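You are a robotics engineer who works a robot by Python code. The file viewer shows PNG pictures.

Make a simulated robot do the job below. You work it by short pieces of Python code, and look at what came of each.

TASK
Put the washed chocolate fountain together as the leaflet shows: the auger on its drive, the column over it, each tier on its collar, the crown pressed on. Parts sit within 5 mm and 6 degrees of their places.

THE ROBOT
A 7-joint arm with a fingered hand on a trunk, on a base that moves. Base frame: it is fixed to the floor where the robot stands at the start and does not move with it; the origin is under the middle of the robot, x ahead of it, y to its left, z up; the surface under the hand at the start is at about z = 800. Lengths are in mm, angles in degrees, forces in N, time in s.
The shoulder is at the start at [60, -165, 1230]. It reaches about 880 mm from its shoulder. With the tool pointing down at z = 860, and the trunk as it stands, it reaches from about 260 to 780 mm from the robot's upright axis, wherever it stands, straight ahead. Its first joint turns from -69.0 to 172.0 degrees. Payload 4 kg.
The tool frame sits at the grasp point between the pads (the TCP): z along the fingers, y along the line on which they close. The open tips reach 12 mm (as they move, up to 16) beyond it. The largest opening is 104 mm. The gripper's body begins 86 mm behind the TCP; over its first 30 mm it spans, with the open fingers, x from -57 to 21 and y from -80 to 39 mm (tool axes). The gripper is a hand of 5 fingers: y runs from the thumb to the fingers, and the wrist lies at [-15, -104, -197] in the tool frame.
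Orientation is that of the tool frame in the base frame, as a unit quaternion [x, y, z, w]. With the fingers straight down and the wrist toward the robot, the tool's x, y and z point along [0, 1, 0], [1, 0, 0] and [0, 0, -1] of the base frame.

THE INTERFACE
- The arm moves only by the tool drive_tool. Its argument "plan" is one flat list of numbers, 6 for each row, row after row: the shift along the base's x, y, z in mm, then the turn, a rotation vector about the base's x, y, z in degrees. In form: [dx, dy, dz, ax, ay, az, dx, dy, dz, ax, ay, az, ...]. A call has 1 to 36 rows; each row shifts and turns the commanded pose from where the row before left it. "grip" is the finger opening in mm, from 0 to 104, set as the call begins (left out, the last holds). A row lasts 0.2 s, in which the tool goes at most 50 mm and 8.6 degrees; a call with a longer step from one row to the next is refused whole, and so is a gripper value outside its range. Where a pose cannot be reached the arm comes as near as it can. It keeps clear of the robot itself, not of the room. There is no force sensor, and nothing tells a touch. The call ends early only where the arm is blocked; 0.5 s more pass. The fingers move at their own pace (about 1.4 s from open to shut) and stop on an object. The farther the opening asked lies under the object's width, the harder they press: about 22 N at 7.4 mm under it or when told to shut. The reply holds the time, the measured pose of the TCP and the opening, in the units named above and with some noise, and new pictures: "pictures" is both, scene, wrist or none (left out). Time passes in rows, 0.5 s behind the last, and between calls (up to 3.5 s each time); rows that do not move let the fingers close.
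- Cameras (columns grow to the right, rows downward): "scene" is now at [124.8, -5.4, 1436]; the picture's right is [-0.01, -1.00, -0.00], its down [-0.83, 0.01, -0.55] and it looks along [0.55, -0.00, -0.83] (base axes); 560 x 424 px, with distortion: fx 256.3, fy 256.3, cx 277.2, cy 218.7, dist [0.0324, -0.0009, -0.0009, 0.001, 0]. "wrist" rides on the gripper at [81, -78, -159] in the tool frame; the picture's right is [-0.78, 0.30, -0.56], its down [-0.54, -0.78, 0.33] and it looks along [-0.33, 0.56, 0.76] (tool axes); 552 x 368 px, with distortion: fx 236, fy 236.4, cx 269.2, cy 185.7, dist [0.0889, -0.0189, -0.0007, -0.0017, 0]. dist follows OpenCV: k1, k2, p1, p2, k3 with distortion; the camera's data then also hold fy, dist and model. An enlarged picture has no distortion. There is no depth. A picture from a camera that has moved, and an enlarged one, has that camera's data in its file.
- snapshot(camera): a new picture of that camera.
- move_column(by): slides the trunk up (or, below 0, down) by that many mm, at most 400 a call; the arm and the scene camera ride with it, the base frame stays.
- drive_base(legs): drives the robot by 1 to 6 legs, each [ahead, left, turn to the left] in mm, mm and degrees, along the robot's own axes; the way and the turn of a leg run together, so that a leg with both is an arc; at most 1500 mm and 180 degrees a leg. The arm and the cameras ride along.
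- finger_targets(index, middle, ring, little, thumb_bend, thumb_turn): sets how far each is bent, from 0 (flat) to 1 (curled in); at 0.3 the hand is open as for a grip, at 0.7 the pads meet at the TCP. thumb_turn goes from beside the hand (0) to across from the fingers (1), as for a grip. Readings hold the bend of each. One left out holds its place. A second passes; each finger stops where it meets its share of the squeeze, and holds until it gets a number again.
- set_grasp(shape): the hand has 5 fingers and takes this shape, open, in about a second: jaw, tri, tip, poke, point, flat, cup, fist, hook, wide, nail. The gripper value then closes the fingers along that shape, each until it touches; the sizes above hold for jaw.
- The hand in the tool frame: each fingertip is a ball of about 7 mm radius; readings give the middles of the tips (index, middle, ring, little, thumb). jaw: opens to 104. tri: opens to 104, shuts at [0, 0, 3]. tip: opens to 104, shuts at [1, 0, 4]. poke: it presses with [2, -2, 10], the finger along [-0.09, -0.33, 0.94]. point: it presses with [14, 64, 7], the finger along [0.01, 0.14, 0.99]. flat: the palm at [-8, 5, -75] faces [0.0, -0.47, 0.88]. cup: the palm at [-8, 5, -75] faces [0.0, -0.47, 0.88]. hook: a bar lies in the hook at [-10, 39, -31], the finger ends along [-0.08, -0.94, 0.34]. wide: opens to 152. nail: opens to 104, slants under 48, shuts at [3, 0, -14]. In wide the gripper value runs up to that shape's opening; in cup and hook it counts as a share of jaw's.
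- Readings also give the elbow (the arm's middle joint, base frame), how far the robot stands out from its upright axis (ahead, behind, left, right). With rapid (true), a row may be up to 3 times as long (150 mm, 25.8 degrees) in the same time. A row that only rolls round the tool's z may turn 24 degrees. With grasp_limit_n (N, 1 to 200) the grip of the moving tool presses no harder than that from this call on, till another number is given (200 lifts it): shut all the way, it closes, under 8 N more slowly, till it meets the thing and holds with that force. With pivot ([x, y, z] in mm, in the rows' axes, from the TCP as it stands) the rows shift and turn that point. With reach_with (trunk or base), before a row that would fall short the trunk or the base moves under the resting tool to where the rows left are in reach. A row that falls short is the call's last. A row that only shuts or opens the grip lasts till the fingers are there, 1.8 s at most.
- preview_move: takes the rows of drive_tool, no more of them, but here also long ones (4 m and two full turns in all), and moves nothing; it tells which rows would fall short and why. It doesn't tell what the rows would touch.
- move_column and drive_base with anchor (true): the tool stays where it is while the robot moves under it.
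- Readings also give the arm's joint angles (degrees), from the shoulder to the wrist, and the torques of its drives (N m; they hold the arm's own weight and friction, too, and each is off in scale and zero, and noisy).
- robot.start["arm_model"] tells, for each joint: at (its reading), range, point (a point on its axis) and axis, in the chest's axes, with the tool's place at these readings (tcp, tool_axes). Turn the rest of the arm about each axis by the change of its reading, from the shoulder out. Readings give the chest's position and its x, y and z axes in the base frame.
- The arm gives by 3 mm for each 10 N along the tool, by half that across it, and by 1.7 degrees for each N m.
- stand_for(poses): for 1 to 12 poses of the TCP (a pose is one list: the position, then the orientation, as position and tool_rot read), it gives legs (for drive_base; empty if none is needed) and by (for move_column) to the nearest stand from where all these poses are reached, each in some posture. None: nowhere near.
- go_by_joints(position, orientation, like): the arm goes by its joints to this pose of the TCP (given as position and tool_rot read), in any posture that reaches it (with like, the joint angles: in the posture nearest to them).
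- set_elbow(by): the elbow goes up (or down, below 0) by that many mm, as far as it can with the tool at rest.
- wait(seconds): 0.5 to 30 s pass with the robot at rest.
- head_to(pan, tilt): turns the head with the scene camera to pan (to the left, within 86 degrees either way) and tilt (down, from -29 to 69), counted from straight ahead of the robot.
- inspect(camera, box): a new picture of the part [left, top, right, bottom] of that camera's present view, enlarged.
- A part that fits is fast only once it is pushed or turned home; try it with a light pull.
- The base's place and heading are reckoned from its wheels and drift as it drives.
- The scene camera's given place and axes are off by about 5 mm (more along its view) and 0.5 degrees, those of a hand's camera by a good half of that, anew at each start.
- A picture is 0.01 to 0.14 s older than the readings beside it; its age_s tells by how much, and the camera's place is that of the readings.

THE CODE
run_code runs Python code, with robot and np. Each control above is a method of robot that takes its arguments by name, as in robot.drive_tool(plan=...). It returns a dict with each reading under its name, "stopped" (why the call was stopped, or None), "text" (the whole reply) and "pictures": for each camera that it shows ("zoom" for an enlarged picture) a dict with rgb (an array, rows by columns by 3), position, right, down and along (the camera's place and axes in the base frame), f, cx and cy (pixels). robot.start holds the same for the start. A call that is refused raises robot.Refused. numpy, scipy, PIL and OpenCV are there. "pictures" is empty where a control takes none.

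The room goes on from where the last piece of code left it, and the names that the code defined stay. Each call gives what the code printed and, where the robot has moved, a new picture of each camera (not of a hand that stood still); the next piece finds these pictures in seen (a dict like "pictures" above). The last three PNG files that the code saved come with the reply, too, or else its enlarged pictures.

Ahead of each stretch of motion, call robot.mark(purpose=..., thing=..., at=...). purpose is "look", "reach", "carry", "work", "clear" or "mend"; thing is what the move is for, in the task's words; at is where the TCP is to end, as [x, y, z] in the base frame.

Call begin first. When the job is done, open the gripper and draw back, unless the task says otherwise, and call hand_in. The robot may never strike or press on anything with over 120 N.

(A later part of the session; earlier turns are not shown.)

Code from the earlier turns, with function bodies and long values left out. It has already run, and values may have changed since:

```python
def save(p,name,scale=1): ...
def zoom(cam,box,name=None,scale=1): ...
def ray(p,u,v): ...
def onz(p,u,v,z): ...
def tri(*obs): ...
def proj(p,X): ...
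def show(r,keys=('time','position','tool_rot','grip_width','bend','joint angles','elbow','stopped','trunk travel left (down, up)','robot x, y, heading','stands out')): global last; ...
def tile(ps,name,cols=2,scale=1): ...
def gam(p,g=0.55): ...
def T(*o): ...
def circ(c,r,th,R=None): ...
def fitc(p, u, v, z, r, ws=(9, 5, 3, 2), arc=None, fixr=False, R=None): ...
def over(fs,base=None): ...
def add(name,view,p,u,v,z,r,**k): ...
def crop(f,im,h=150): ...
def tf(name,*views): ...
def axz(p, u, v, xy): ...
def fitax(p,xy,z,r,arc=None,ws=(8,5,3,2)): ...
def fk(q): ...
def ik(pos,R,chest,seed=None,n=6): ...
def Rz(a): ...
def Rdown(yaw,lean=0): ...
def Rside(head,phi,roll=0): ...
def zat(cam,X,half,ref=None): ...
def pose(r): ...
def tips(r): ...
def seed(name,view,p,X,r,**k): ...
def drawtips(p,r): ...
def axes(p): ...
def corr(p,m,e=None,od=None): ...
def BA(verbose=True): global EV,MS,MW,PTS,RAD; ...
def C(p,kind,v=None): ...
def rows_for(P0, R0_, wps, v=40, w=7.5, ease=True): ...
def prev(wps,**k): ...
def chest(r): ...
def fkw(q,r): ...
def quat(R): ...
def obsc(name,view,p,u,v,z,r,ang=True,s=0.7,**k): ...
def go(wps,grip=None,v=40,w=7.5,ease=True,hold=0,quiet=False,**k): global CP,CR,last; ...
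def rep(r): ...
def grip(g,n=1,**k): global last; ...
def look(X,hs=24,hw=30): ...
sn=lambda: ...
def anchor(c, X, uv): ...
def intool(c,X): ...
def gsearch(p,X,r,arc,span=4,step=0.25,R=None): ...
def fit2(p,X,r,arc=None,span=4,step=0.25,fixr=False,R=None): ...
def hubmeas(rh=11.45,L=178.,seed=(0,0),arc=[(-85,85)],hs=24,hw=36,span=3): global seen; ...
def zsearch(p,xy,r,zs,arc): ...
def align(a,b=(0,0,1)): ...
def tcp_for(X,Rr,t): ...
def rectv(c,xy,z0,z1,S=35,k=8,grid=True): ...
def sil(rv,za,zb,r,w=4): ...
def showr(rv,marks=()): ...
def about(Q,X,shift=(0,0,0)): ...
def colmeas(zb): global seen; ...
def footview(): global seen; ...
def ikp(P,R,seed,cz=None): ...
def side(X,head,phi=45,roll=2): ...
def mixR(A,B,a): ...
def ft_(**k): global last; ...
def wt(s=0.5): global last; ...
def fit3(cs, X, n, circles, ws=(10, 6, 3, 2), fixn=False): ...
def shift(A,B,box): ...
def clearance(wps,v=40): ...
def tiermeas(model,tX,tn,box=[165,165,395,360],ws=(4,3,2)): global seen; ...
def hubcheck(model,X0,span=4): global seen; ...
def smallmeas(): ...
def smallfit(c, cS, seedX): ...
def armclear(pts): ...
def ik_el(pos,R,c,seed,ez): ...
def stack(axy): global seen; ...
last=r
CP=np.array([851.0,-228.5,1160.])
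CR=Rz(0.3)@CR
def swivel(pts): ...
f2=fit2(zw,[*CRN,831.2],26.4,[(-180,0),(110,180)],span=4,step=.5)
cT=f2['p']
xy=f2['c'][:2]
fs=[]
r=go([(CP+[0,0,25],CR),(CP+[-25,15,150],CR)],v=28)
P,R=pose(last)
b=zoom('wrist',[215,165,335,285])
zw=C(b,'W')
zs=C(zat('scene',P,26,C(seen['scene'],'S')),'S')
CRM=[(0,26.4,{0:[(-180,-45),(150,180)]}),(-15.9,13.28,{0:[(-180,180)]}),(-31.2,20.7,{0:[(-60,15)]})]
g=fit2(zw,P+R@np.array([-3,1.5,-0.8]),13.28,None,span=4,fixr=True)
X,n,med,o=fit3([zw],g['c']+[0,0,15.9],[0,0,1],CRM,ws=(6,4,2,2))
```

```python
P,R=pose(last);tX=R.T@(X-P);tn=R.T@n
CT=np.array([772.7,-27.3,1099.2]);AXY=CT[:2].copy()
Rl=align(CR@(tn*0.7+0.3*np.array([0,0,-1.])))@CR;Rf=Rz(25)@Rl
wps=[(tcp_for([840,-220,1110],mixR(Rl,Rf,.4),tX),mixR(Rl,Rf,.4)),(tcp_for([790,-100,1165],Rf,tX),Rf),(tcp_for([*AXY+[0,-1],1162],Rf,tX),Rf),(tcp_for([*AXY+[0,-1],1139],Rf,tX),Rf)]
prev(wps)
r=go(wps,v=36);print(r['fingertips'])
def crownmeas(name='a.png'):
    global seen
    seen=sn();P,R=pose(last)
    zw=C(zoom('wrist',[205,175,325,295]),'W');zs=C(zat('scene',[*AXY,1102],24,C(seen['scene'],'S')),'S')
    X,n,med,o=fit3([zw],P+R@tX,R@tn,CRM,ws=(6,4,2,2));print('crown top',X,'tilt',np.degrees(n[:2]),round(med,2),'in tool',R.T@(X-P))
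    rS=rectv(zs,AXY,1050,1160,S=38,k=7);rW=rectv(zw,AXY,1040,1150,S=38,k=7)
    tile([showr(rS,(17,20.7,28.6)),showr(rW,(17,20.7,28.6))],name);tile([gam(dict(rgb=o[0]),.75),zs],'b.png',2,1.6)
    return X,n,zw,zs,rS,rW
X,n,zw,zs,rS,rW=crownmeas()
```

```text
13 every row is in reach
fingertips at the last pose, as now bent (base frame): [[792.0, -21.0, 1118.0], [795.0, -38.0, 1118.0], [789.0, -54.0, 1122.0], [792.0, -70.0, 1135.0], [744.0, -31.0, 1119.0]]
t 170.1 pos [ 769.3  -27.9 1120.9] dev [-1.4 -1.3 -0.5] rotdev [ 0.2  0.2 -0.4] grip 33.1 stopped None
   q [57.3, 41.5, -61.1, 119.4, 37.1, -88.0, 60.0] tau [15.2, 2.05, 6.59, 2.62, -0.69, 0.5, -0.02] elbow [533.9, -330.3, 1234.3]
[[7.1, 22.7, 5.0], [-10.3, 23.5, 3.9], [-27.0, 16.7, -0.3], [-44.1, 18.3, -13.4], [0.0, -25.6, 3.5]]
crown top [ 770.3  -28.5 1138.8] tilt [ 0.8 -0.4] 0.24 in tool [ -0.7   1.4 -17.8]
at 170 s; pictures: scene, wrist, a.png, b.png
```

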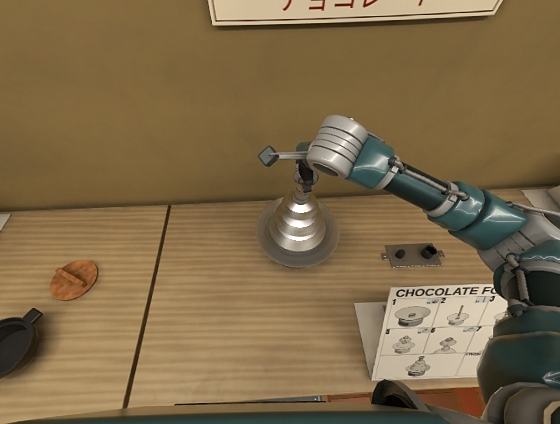

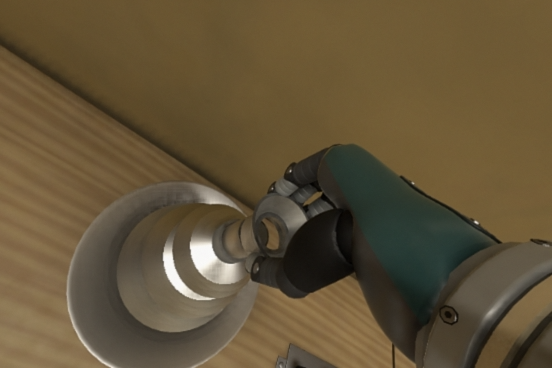

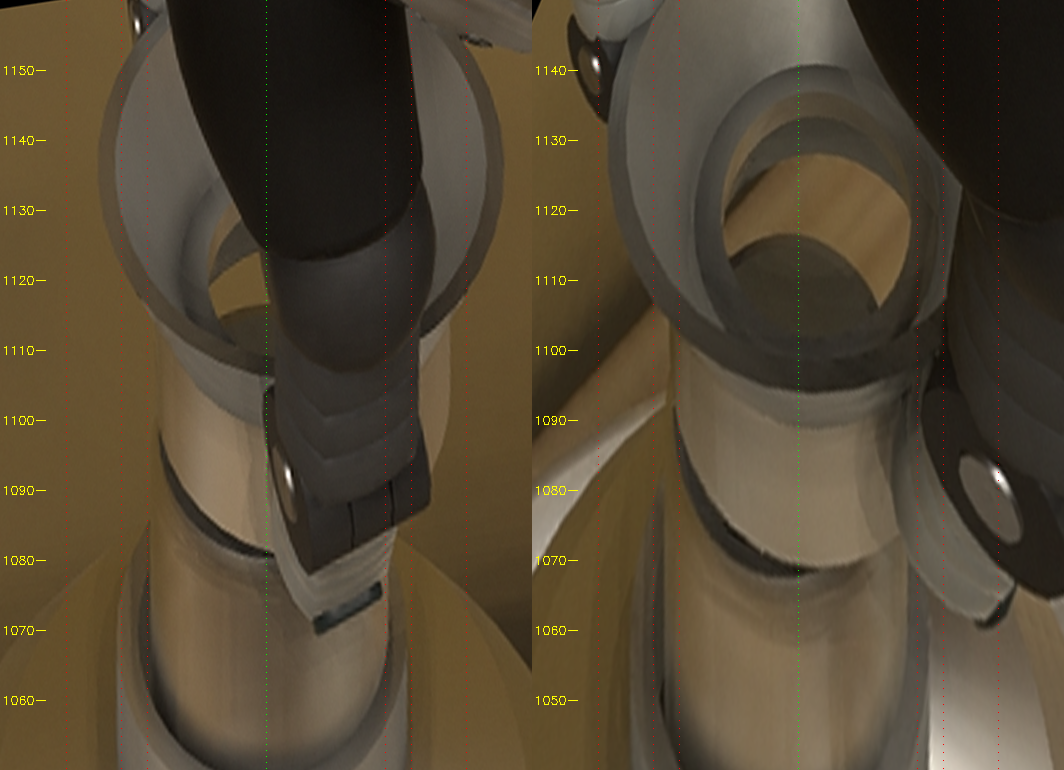

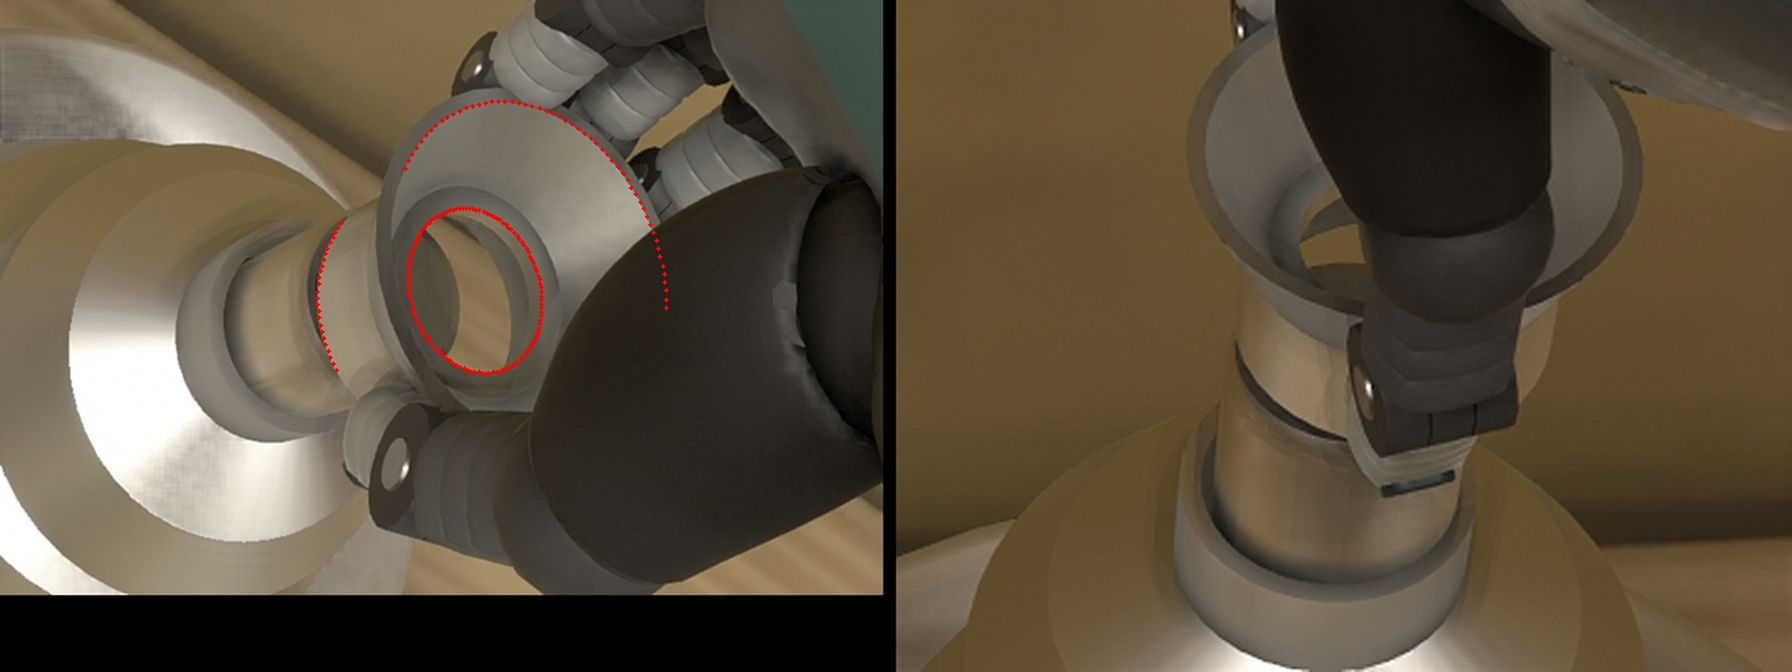

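```python
r=go([(CP+[2.0,4.4,-2],CR),(CP+[2.0,4.4,-5.5],CR)],v=3)
X,n,zw,zs,rS,rW=crownmeas()
print(rS['lat'],rW['lat'])
```

```text
t 171.4 pos [ 771.4  -23.1 1116.3] dev [-1.3 -0.9  0.4] rotdev [ 0.3  0.1 -0.4] grip 33.1 stopped None
   q [57.0, 40.8, -61.5, 118.7, 36.3, -87.6, 60.0] tau [15.01, 1.96, 6.89, 2.37, -0.72, 0.55, 0.03] elbow [532.7, -327.3, 1232.0]
crown top [ 771.4  -24.4 1135. ] tilt [-5.2  3.7] 0.28 in tool [ -1.3   0.4 -18.7]
[-0.2 -1. ] [-0.7 -0.7]
at 171 s; pictures: scene, wrist, a.png, b.png
```

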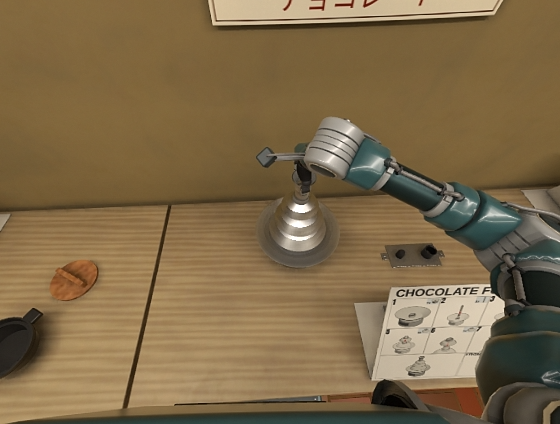

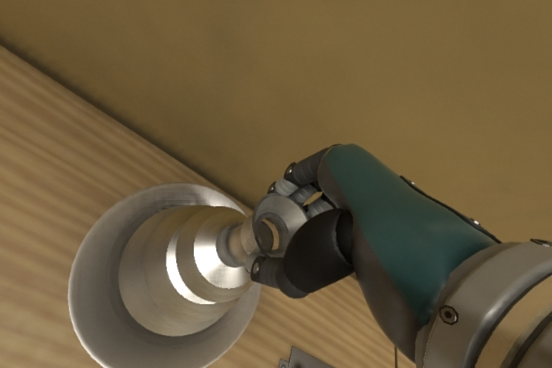

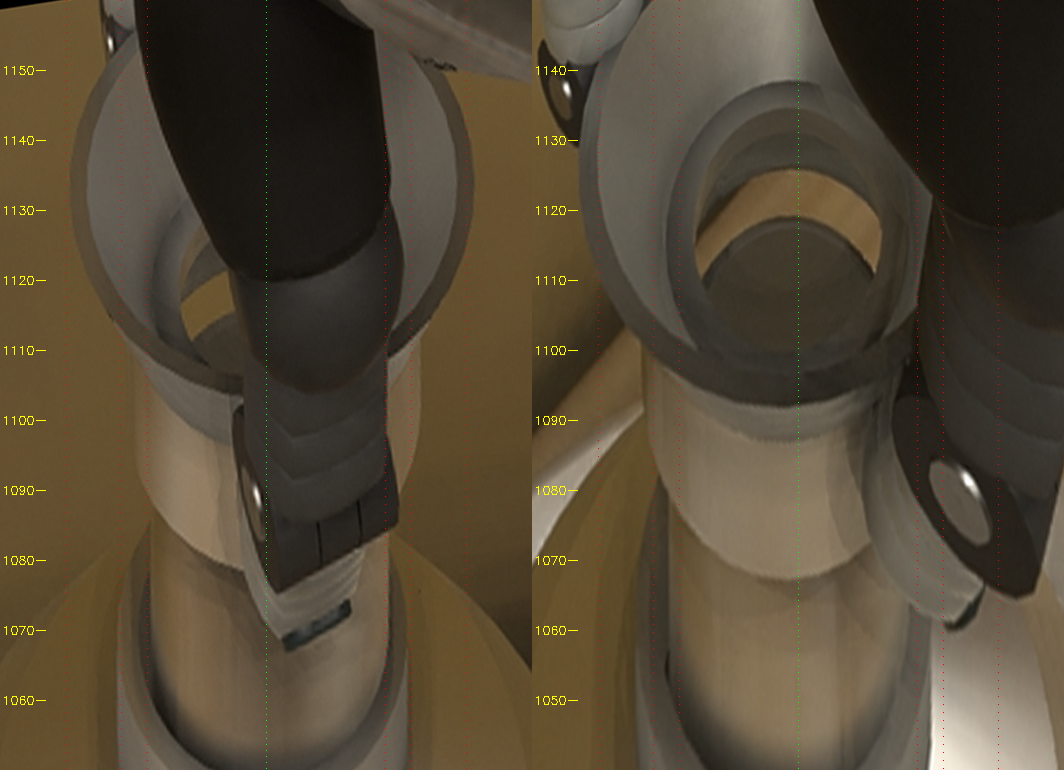

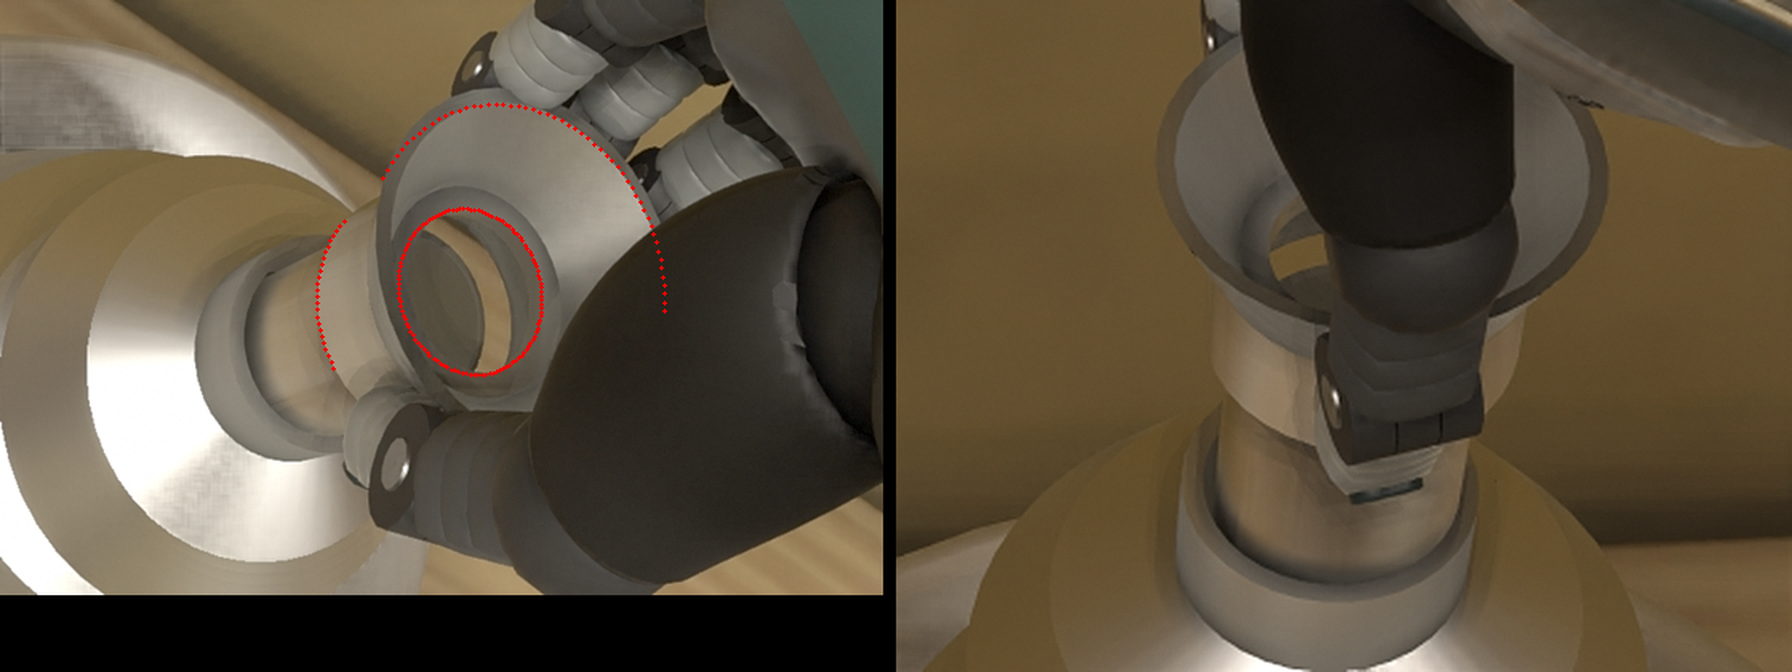

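```python
CS_=[(0,28.8,{0:[(-150,-15),(55,125)]}),(0,26.4,{0:[(-150,-15),(55,125)]}),(-31.2,20.6,{0:[(-85,-15),(65,85)]})]
g=fit2(zs,[773,-28,1134],28.8,[(-150,-15),(55,125)],span=4,fixr=True)
Xs,ns,med,o1=fit3([zs],g['c'],[0,0,1],CS_,ws=(4,3,2,2));print('scene',Xs,np.degrees(ns[:2]),med)
CW_=[(0,28.8,{0:[(-180,25),(165,180)]}),(0,26.4,{0:[(-180,-50),(165,180)]}),(-15.9,13.28,{0:[(-180,-70),(90,180)]}),(-31.2,20.6,{0:[(-80,20)]})]
g=fit2(zw,P+R@tX,28.8,[(-180,25)],span=7,step=.5,fixr=True) if False else None
P,R=pose(last)
Xw,nw,med,o2=fit3([zw],P+R@np.array([-0.7,1.4,-17.8]),[0.02,0.01,1],CW_,ws=(4,3,2,2));print('wrist',Xw,np.degrees(nw[:2]),med)
tile([o1[0],gam(dict(rgb=o2[0]),.75)],'a.png',2,1.6)
```

```text
scene [ 770.4  -27.7 1137.7] [2.5 0.2] 0.2370309277003564
wrist [ 772.8  -24.4 1133.5] [1.9 2. ] 0.39354726822886127
at 171 s; pictures: a.png
```

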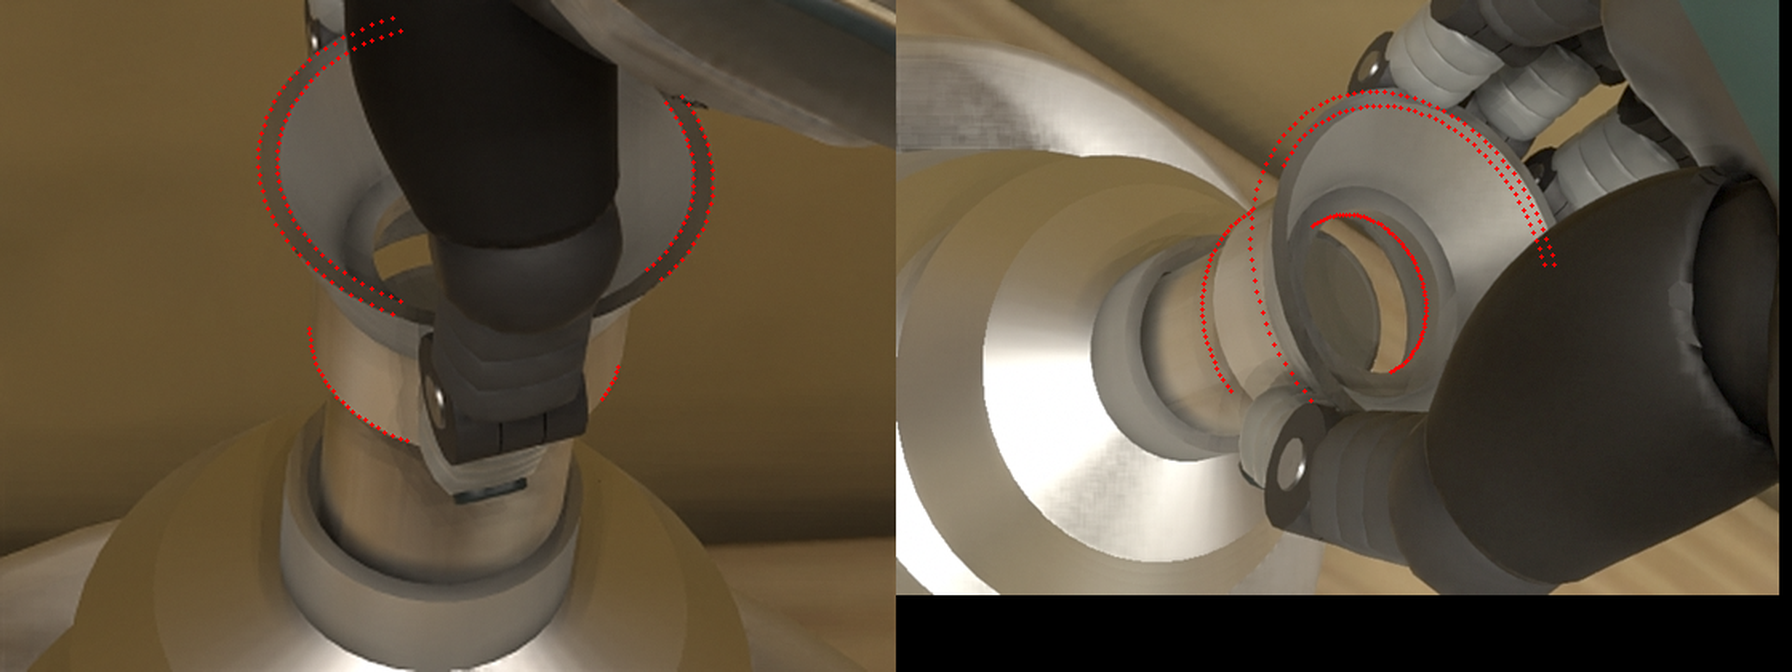

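```python
robot.mark(purpose='work',thing='crown',at=[771,-22,1098])
Q=align([0.033,0.018,1])
r=go([about(Q,[773,-24,1103],[-0.9,1.1,-1.5]),about(Q,[773,-24,1103],[-0.9,1.1,-11])],v=2.2,w=1);print(r['fingertips'])
def crownview():
    global seen
    seen=sn()
    zw=C(zoom('wrist',[205,175,325,295]),'W');zs=C(zat('scene',[*AXY,1102],24,C(seen['scene'],'S')),'S')
    rS=rectv(zs,AXY,1050,1160,S=38,k=7);rW=rectv(zw,AXY,1040,1150,S=38,k=7)
    tile([showr(rS,(17,20.7,28.8)),showr(rW,(17,20.7,28.8))],'a.png')
    g=fit2(zs,[*AXY,pose(last)[0][2]+17],28.8,[(-130,-15),(55,115)],span=6,step=.5,fixr=True)
    print('crown top by scene (on axis): z',axz(zs,*g['uv'],AXY),'med %.2f'%g['med']);return zw,zs
zw,zs=crownview()
```

```text
t 173.5 pos [ 769.9  -22.  1105.1] dev [-1.5 -0.7  0.2] rotdev [ 0.3  0.  -0.3] grip 33.5 stopped None
   q [54.6, 41.9, -61.9, 120.0, 32.9, -84.9, 61.4] tau [14.39, 3.1, 6.72, 2.87, -0.74, 0.54, -0.07] elbow [523.4, -331.5, 1225.7]
[[4.9, 22.7, 4.4], [-10.3, 23.5, 3.9], [-27.0, 16.7, -0.3], [-44.1, 18.3, -13.4], [0.0, -25.6, 3.5]]
crown top by scene (on axis): z (np.float64(1122.1), 1.2) med 0.24
at 174 s; pictures: scene, wrist, a.png
```

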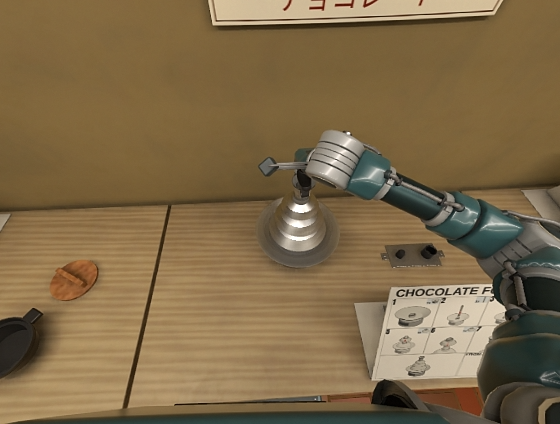

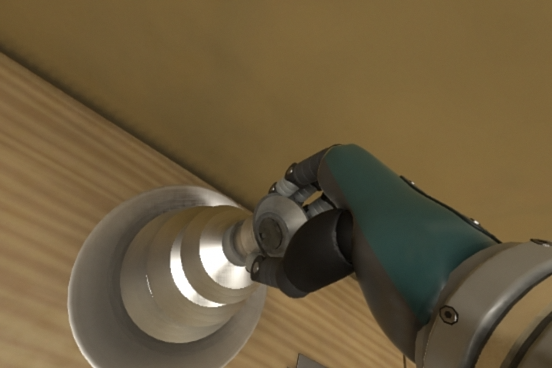

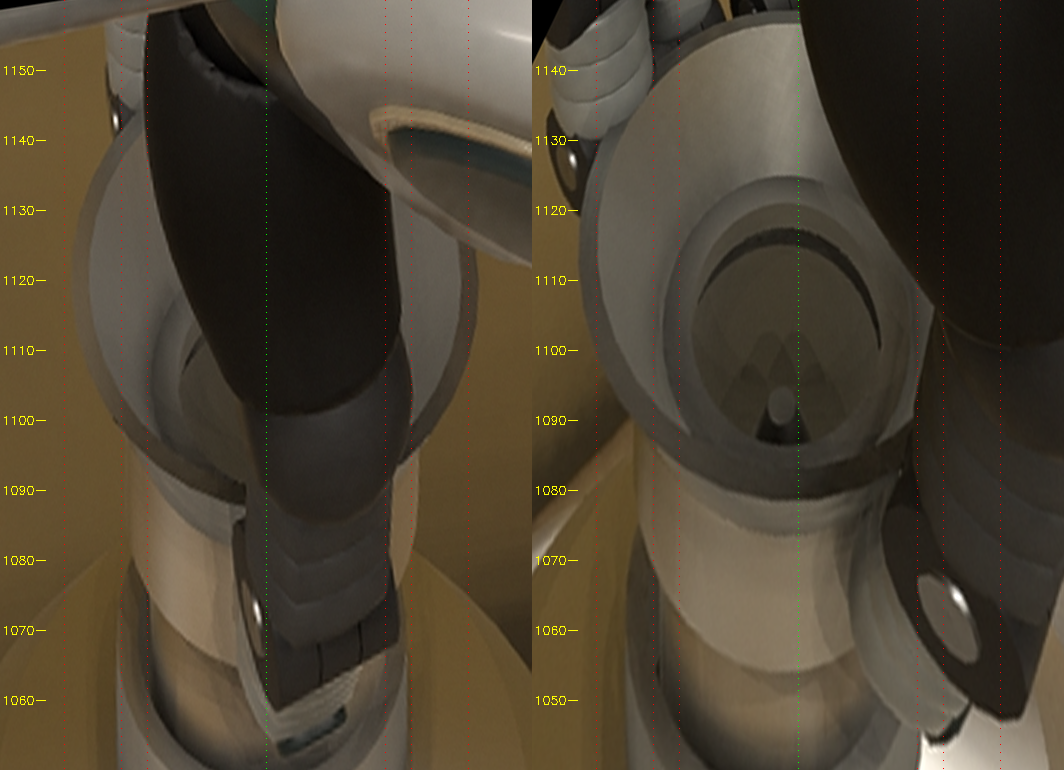

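```python
robot.mark(purpose='work',thing='crown',at=[771,-21,1096])
r=go([(CP+np.array([0,0,-7.]),CR)],v=3,hold=1)
print(r['position'],r['joint torques'],r['grip_width'])
zw,zs=crownview()
```

```text
t 174.8 pos [ 769.8  -23.2 1100.6] dev [-1.6 -1.9  2.7] rotdev [ 0.3  0.  -0.3] grip 34.0 stopped None
   q [54.1, 41.9, -62.1, 119.5, 32.4, -84.2, 61.3] tau [12.7, 2.84, 4.65, 1.61, -0.15, -0.01, -0.1] elbow [523.5, -332.4, 1222.6]
[769.8, -23.2, 1100.6] [12.7, 2.84, 4.65, 1.61, -0.15, -0.01, -0.1] 34.0
crown top by scene (on axis): z (np.float64(1118.8), 0.9) med 0.14
at 175 s; pictures: scene, wrist, a.png
```

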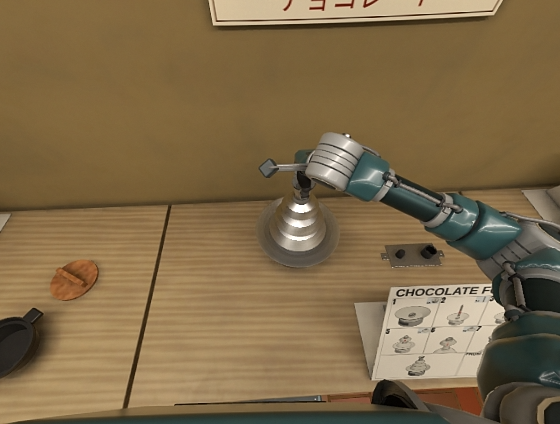

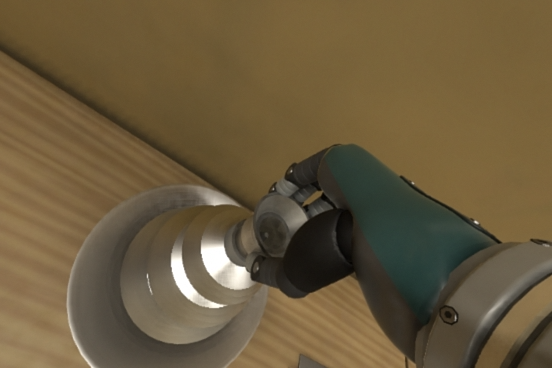

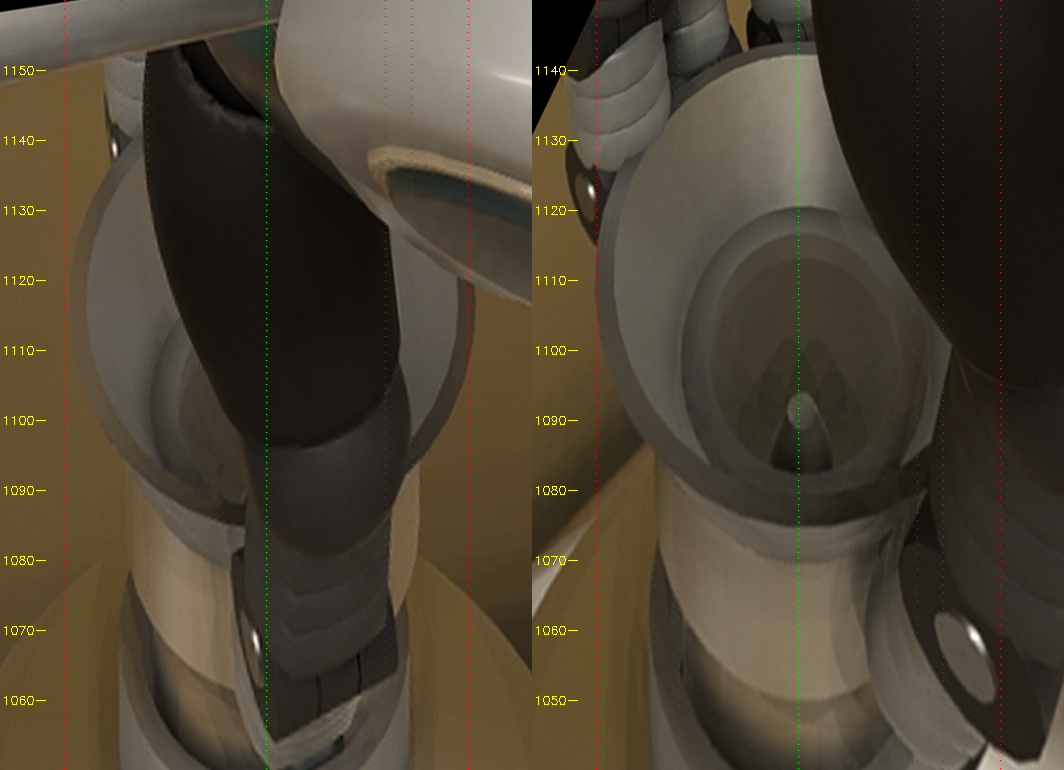

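```python
r=go([(CP+np.array([0,0.5,-5.5]),CR)],v=3,hold=2)
print(r['position'],r['joint torques'],r['grip_width'],r['fingertips'])
zw,zs=crownview()
```

```text
t 176.0 pos [ 771.2  -22.3 1099.6] dev [-0.2 -1.5  7.2] rotdev [ 0.4 -0.2 -0.4] grip 34.8 stopped None
   q [53.7, 41.8, -62.2, 119.2, 31.8, -83.7, 61.4] tau [8.9, 3.37, 2.42, 1.23, 0.34, -0.34, -0.13] elbow [519.8, -333.1, 1221.9]
[771.2, -22.3, 1099.6] [8.9, 3.37, 2.42, 1.23, 0.34, -0.34, -0.13] 34.8 [[5.7, 22.3, 2.8], [-11.1, 23.1, 2.9], [-27.0, 16.7, -0.3], [-44.1, 18.3, -13.4], [0.0, -25.6, 3.5]]
crown top by scene (on axis): z (np.float64(1121.4), 1.7) med 0.52
at 176 s; pictures: scene, wrist, a.png
```

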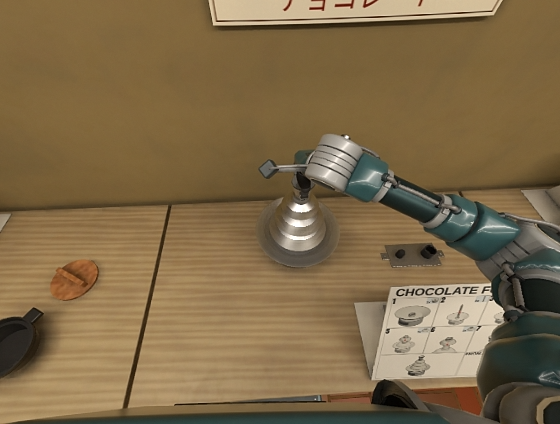

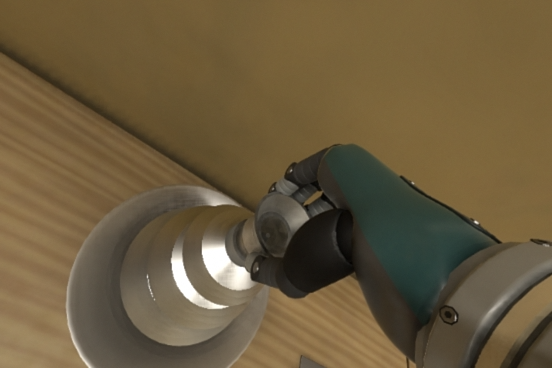

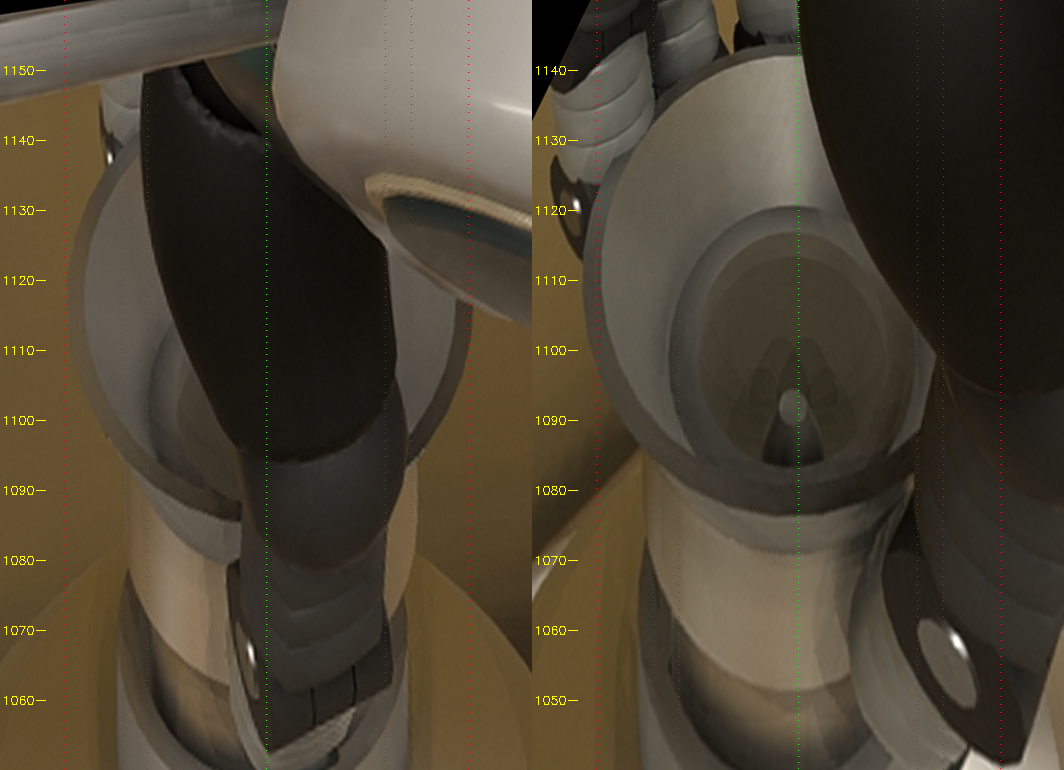

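```python
from PIL import Image
a=zoom('wrist',[246,190,316,260]); b=zoom('scene',[380,320,500,385])
Image.fromarray(np.clip((a['rgb']/255.)**0.6*255,0,255).astype('uint8')).save('a.png'); Image.fromarray(b['rgb']).save('b.png')
print(a['rgb'].shape)
```

```text
(372, 552, 3)
at 176 s; pictures: a.png, b.png
```

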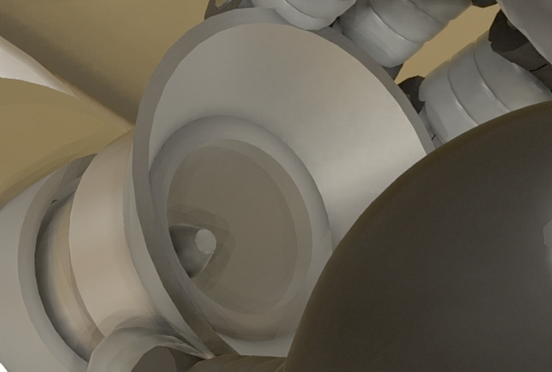

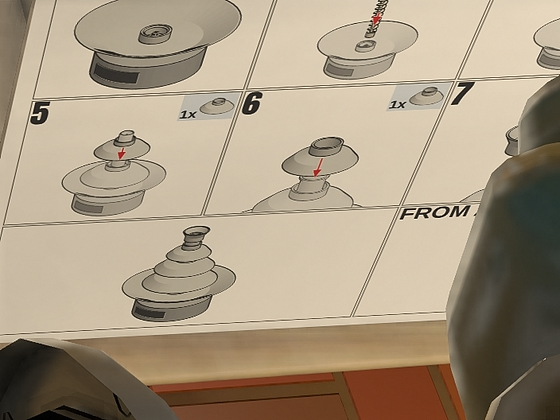

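```python
r=go([(CP+np.array([0,0,-5.]),CR)],v=3,hold=2)
print(r['position'],r['joint torques'],r['grip_width'],r['fingertips'])
zw,zs=crownview()
a=zoom('wrist',[246,190,316,260])
Image.fromarray(np.clip((a['rgb']/255.)**0.6*255,0,255).astype('uint8')).save('b.png')
```

```text
t 177.0 pos [ 771.4  -24.2 1095.7] dev [-0.  -3.4  8.3] rotdev [ 0.5 -0.3 -0.4] grip 34.4 stopped None
   q [53.3, 41.8, -62.3, 119.0, 31.4, -83.2, 61.4] tau [7.55, 4.43, 1.34, 0.2, 0.43, -0.65, -0.17] elbow [519.8, -330.4, 1219.2]
[771.4, -24.2, 1095.7] [7.55, 4.43, 1.34, 0.2, 0.43, -0.65, -0.17] 34.4 [[5.5, 21.8, 3.6], [-11.1, 23.1, 2.9], [-27.0, 16.7, -0.3], [-44.1, 18.3, -13.4], [0.0, -25.6, 3.5]]
crown top by scene (on axis): z (np.float64(1118.9), 0.1) med 0.29
at 177 s; pictures: scene, wrist, a.png, b.png
```

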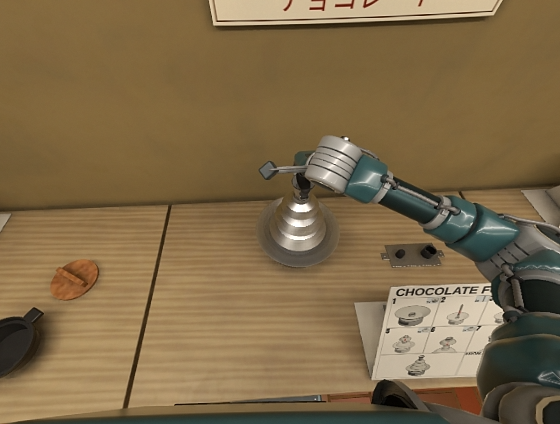

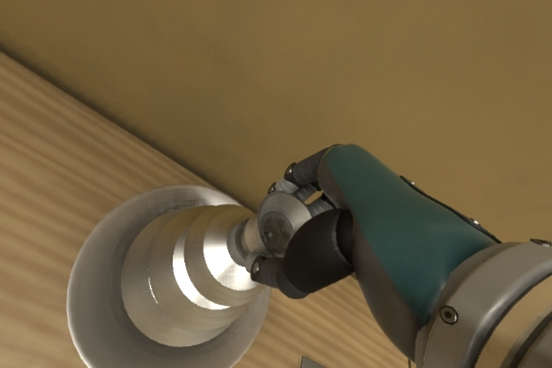

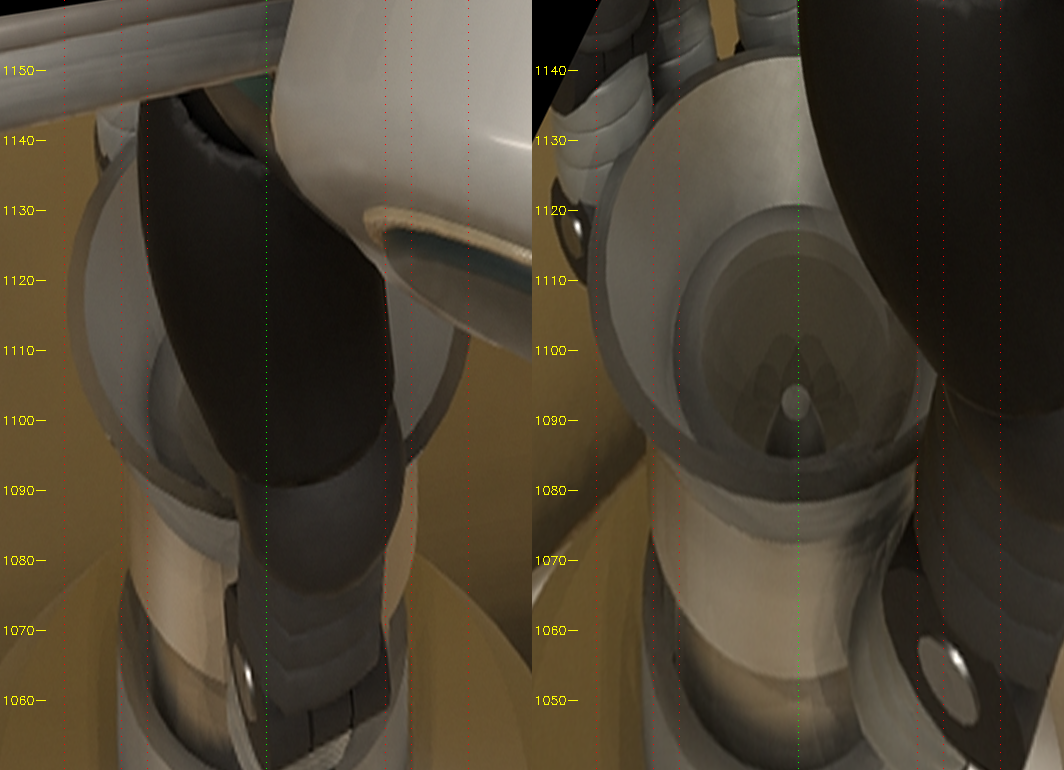

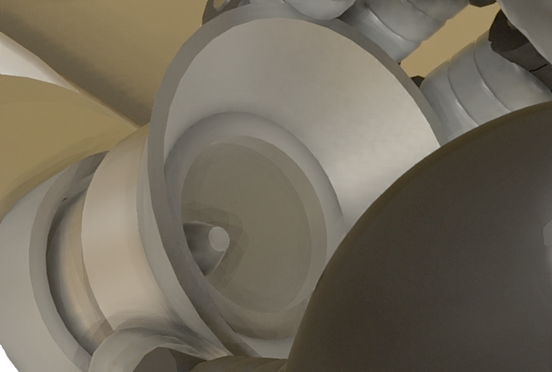

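```python
pre=(zw,zs); a0,c0,fs0=stack(AXY)
robot.mark(purpose='work',thing='crown',at=[771,-22,1100])
r=go([(np.array([771.4,-22.0,1099.8]),CR)],v=5,hold=1)
print(r['position'],r['joint torques'],r['grip_width'],r['fingertips'])
zw,zs=crownview()
a=zoom('wrist',[246,190,316,260])
Image.fromarray(np.clip((a['rgb']/255.)**0.6*255,0,255).astype('uint8')).save('b.png')
a1,c1,fs1=stack(AXY)
```

```text
bowl rim if at z 912 : [771.7 -27.5] r 127.6 med 0.03
large rim if at z 923 : [772.4 -27.1] r 84.8 med 0.06
middle rim if at z 977 : [772.2 -26.9] r 67.9 med 0.15
small rim if at z 1030.7 : [771.6 -26.3] r 49.9 med 0.13
t 178.4 pos [ 769.6  -25.2 1097.6] dev [-1.8 -3.2 -2.2] rotdev [ 0.2  0.1 -0.3] grip 33.5 stopped None
   q [53.6, 42.1, -61.9, 119.7, 32.1, -84.1, 61.2] tau [17.59, 2.85, 9.38, 4.36, -1.3, 0.91, 0.09] elbow [520.9, -333.9, 1220.1]
[769.6, -25.2, 1097.6] [17.59, 2.85, 9.38, 4.36, -1.3, 0.91, 0.09] 33.5 [[5.5, 21.8, 3.6], [-11.4, 23.2, 4.0], [-27.0, 16.7, -0.3], [-44.1, 18.3, -13.4], [-1.4, -27.2, 2.3]]
crown top by scene (on axis): z (np.float64(1119.2), 3.7) med 0.25
bowl rim if at z 912 : [771.6 -27.4] r 127.6 med 0.01
large rim if at z 923 : [772.4 -27.9] r 85.0 med 0.04
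middle rim if at z 977 : [771.7 -28.6] r 68.0 med 0.20
small rim if at z 1030.7 : [770.7 -28.7] r 49.8 med 0.14
at 178 s; pictures: scene, wrist, a.png, b.png
```

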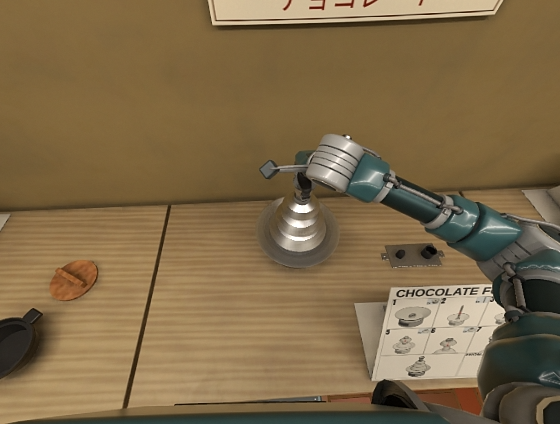

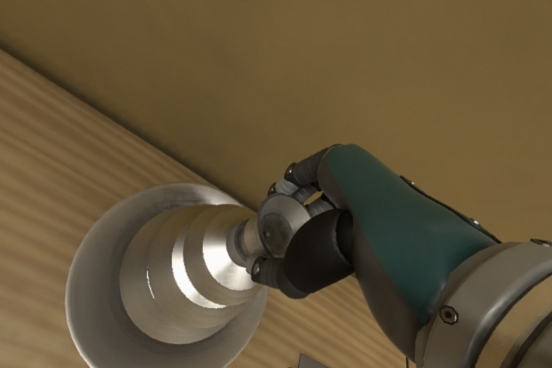

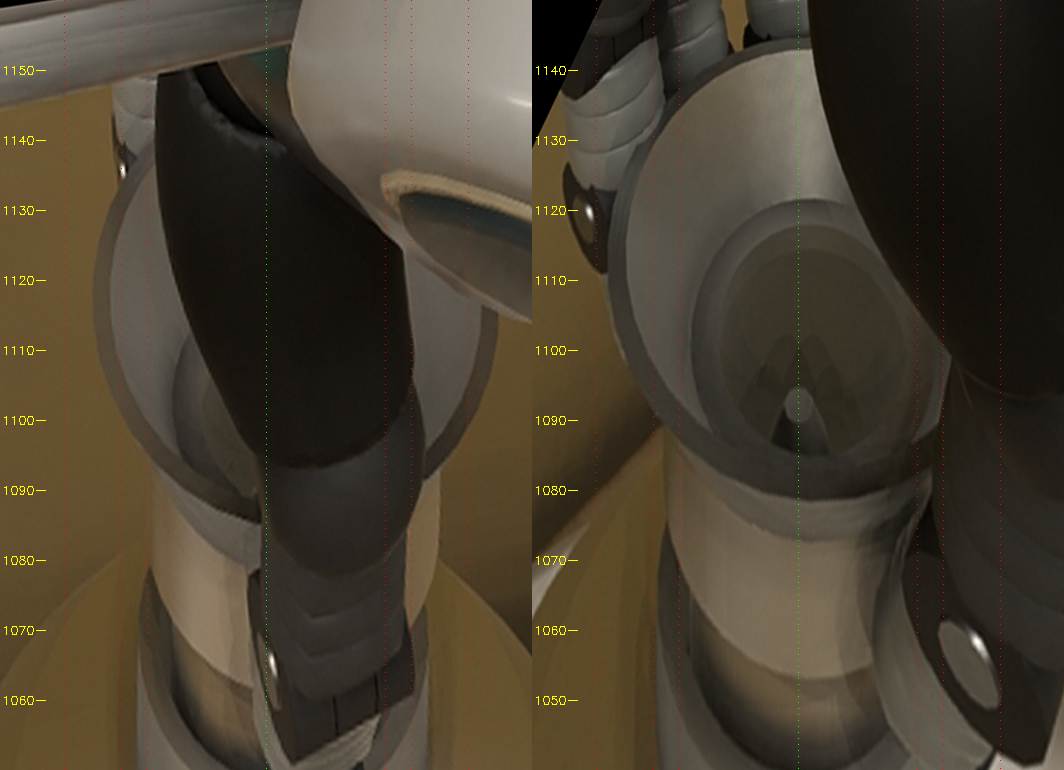

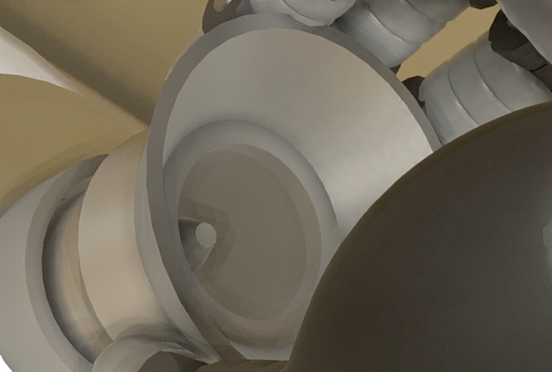

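```python
def Jac(q):
    q=np.array(q,float);J=np.zeros((3,7));p0=fkw(q,last)[0]
    for i in range(7):
        d=q.copy();d[i]+=.01;J[:,i]=(fkw(d,last)[0]-p0)/np.radians(.01)/1000
    return J
t0=np.array([14.39,3.1,6.72,2.87,-0.74,0.54,-0.07])
J=Jac(last['joint angles']);print(np.round(J,2))
for nm,t in [('p1',[12.7,2.84,4.65,1.61,-0.15,-0.01,-0.1]),('p2',[8.9,3.37,2.42,1.23,0.34,-0.34,-0.13]),('p3',[7.55,4.43,1.34,0.2,0.43,-0.65,-0.17]),('pull',[17.59,2.85,9.38,4.36,-1.3,0.91,0.09])]:
    d=np.array(t)-t0;F,*_=np.linalg.lstsq(J.T,d,rcond=None);print(nm,np.round(F,1),np.round(d-J.T@F,2))
```

```text
[[ 0.3  0.1  0.2 -0.2 -0.2  0.1  0. ]
 [ 0.  -0.5 -0.   0.2  0.1  0.2  0. ]
 [ 0.5 -0.1  0.4  0.2 -0.1  0.1  0. ]]
p1 [ 1.5  0.9 -5.5] [ 0.5 -0.2 -0.3 -0.2  0.3 -0.5 -0. ]
p2 [ -0.7   0.4 -11.3] [-0.1 -0.1  0.   0.  -0.1 -0.2  0. ]
p3 [ -0.1  -1.  -14.6] [-0.   0.  -0.   0.  -0.1 -0.   0.1]
pull [-1.2 -0.5  7.7] [-0.1  0.   0.1  0.  -0.   0.   0.1]
at 178 s; pictures: none, as the robot has not moved
```

```python
robot.mark(purpose='clear',thing='crown',at=[745,-190,1185])
r=go([(np.array([772.0,-20.2,1095.8]),CR)],v=4)
d=np.array(r['joint torques'])-t0;print(np.linalg.lstsq(J.T,d,rcond=None)[0])
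zw,zs=crownview()
wps=[(CP+np.array([0,0,62.]),CR),(np.array([745,-190,1185.]),CR)]
print(prev(wps))
```

```text
t 179.6 pos [ 770.2  -21.8 1097.2] dev [-1.8 -1.6  1.4] rotdev [ 0.2 -0.  -0.3] grip 34.0 stopped None
   q [53.4, 41.7, -62.1, 119.3, 31.6, -83.9, 61.3] tau [13.15, 2.69, 5.6, 2.03, -0.45, 0.2, -0.11] elbow [523.4, -328.1, 1220.4]
[ 1.4  1.  -3.7]
crown top by scene (on axis): z (np.float64(1118.4), 1.1) med 0.28
8 every row is in reach
fingertips at the last pose, as now bent (base frame): [[766.0, -184.0, 1183.0], [768.0, -201.0, 1182.0], [763.0, -217.0, 1186.0], [765.0, -234.0, 1199.0], [717.0, -195.0, 1180.0]]
None
at 180 s; pictures: scene, wrist, a.png
```

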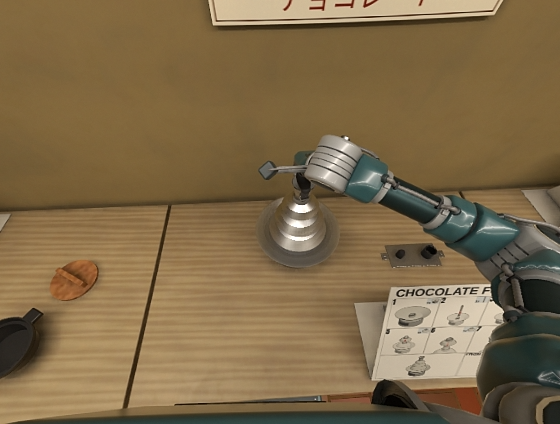

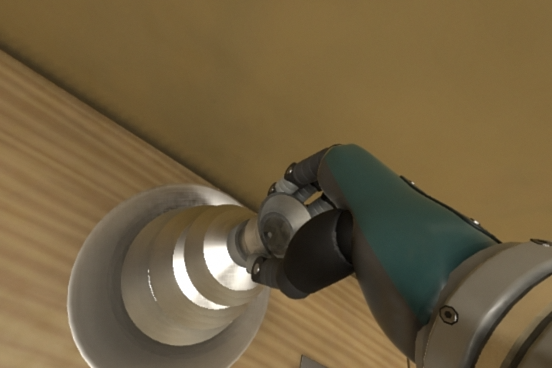

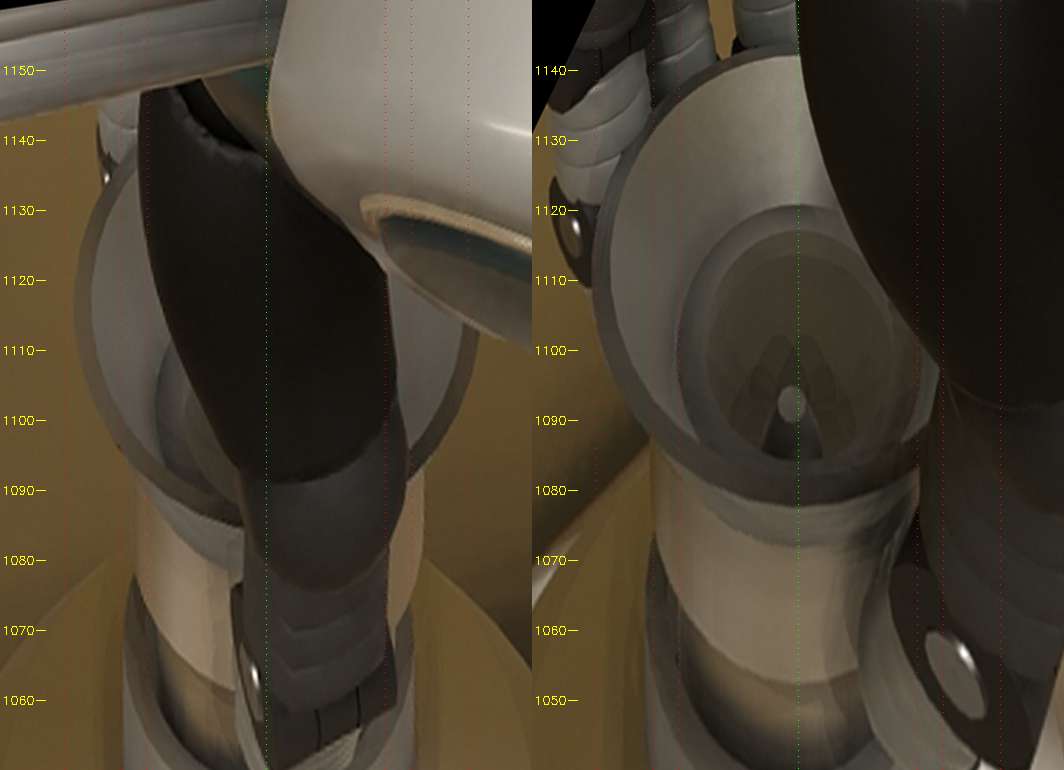

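```python
r=grip(84)
assert r['grip_width']>78, r['grip_width']
r=go([(CP+np.array([0,0,64.]),CR),(np.array([745,-190,1185.]),CR)],v=28)
a2,c2,fs2=stack(AXY)
Image.fromarray(a2['rgb']).save('a.png')
b=zat('scene',[*AXY,1085],22,C(seen['scene'],'S'));Image.fromarray(b['rgb']).save('b.png')
```

```text
t 181.5 pos [ 770.   -22.2 1094.6] dev [-2.  -2.  -1.2] rotdev [ 0.1  0.  -0.4] grip 84.1 stopped None
   q [53.3, 41.7, -62.2, 119.3, 31.6, -83.8, 61.4] tau [14.66, 2.55, 6.4, 3.1, -0.61, 0.48, -0.02] elbow [519.3, -332.3, 1219.7]
   tips [[5.7, 48.3, 2.9], [-11.3, 49.6, 3.8], [-27.4, 50.2, -0.1], [-43.7, 49.1, -16.0], [0.7, -49.7, 3.2]] [0.38, 0.38, 0.38, 0.39, 0.38, 0.98]
t 184.1 pos [ 744.1 -192.5 1184.9] dev [-0.9 -2.5 -0.1] rotdev [ 0.3  0.  -0.4] grip 84.1 stopped None
   q [53.7, 72.0, -47.0, 125.1, 58.1, -72.7, 45.4] tau [10.53, 6.1, 6.82, 0.76, -0.55, 0.63, 0.02] elbow [405.9, -436.8, 1307.5]
bowl rim if at z 912 : [771.7 -27.5] r 127.7 med 0.01
large rim if at z 923 : [771.9 -27.1] r 84.9 med 0.06
middle rim if at z 977 : [771.6 -26.9] r 67.9 med 0.14
small rim if at z 1030.7 : [770.9 -26.3] r 49.9 med 0.12
at 184 s; pictures: scene, wrist, a.png, b.png
```

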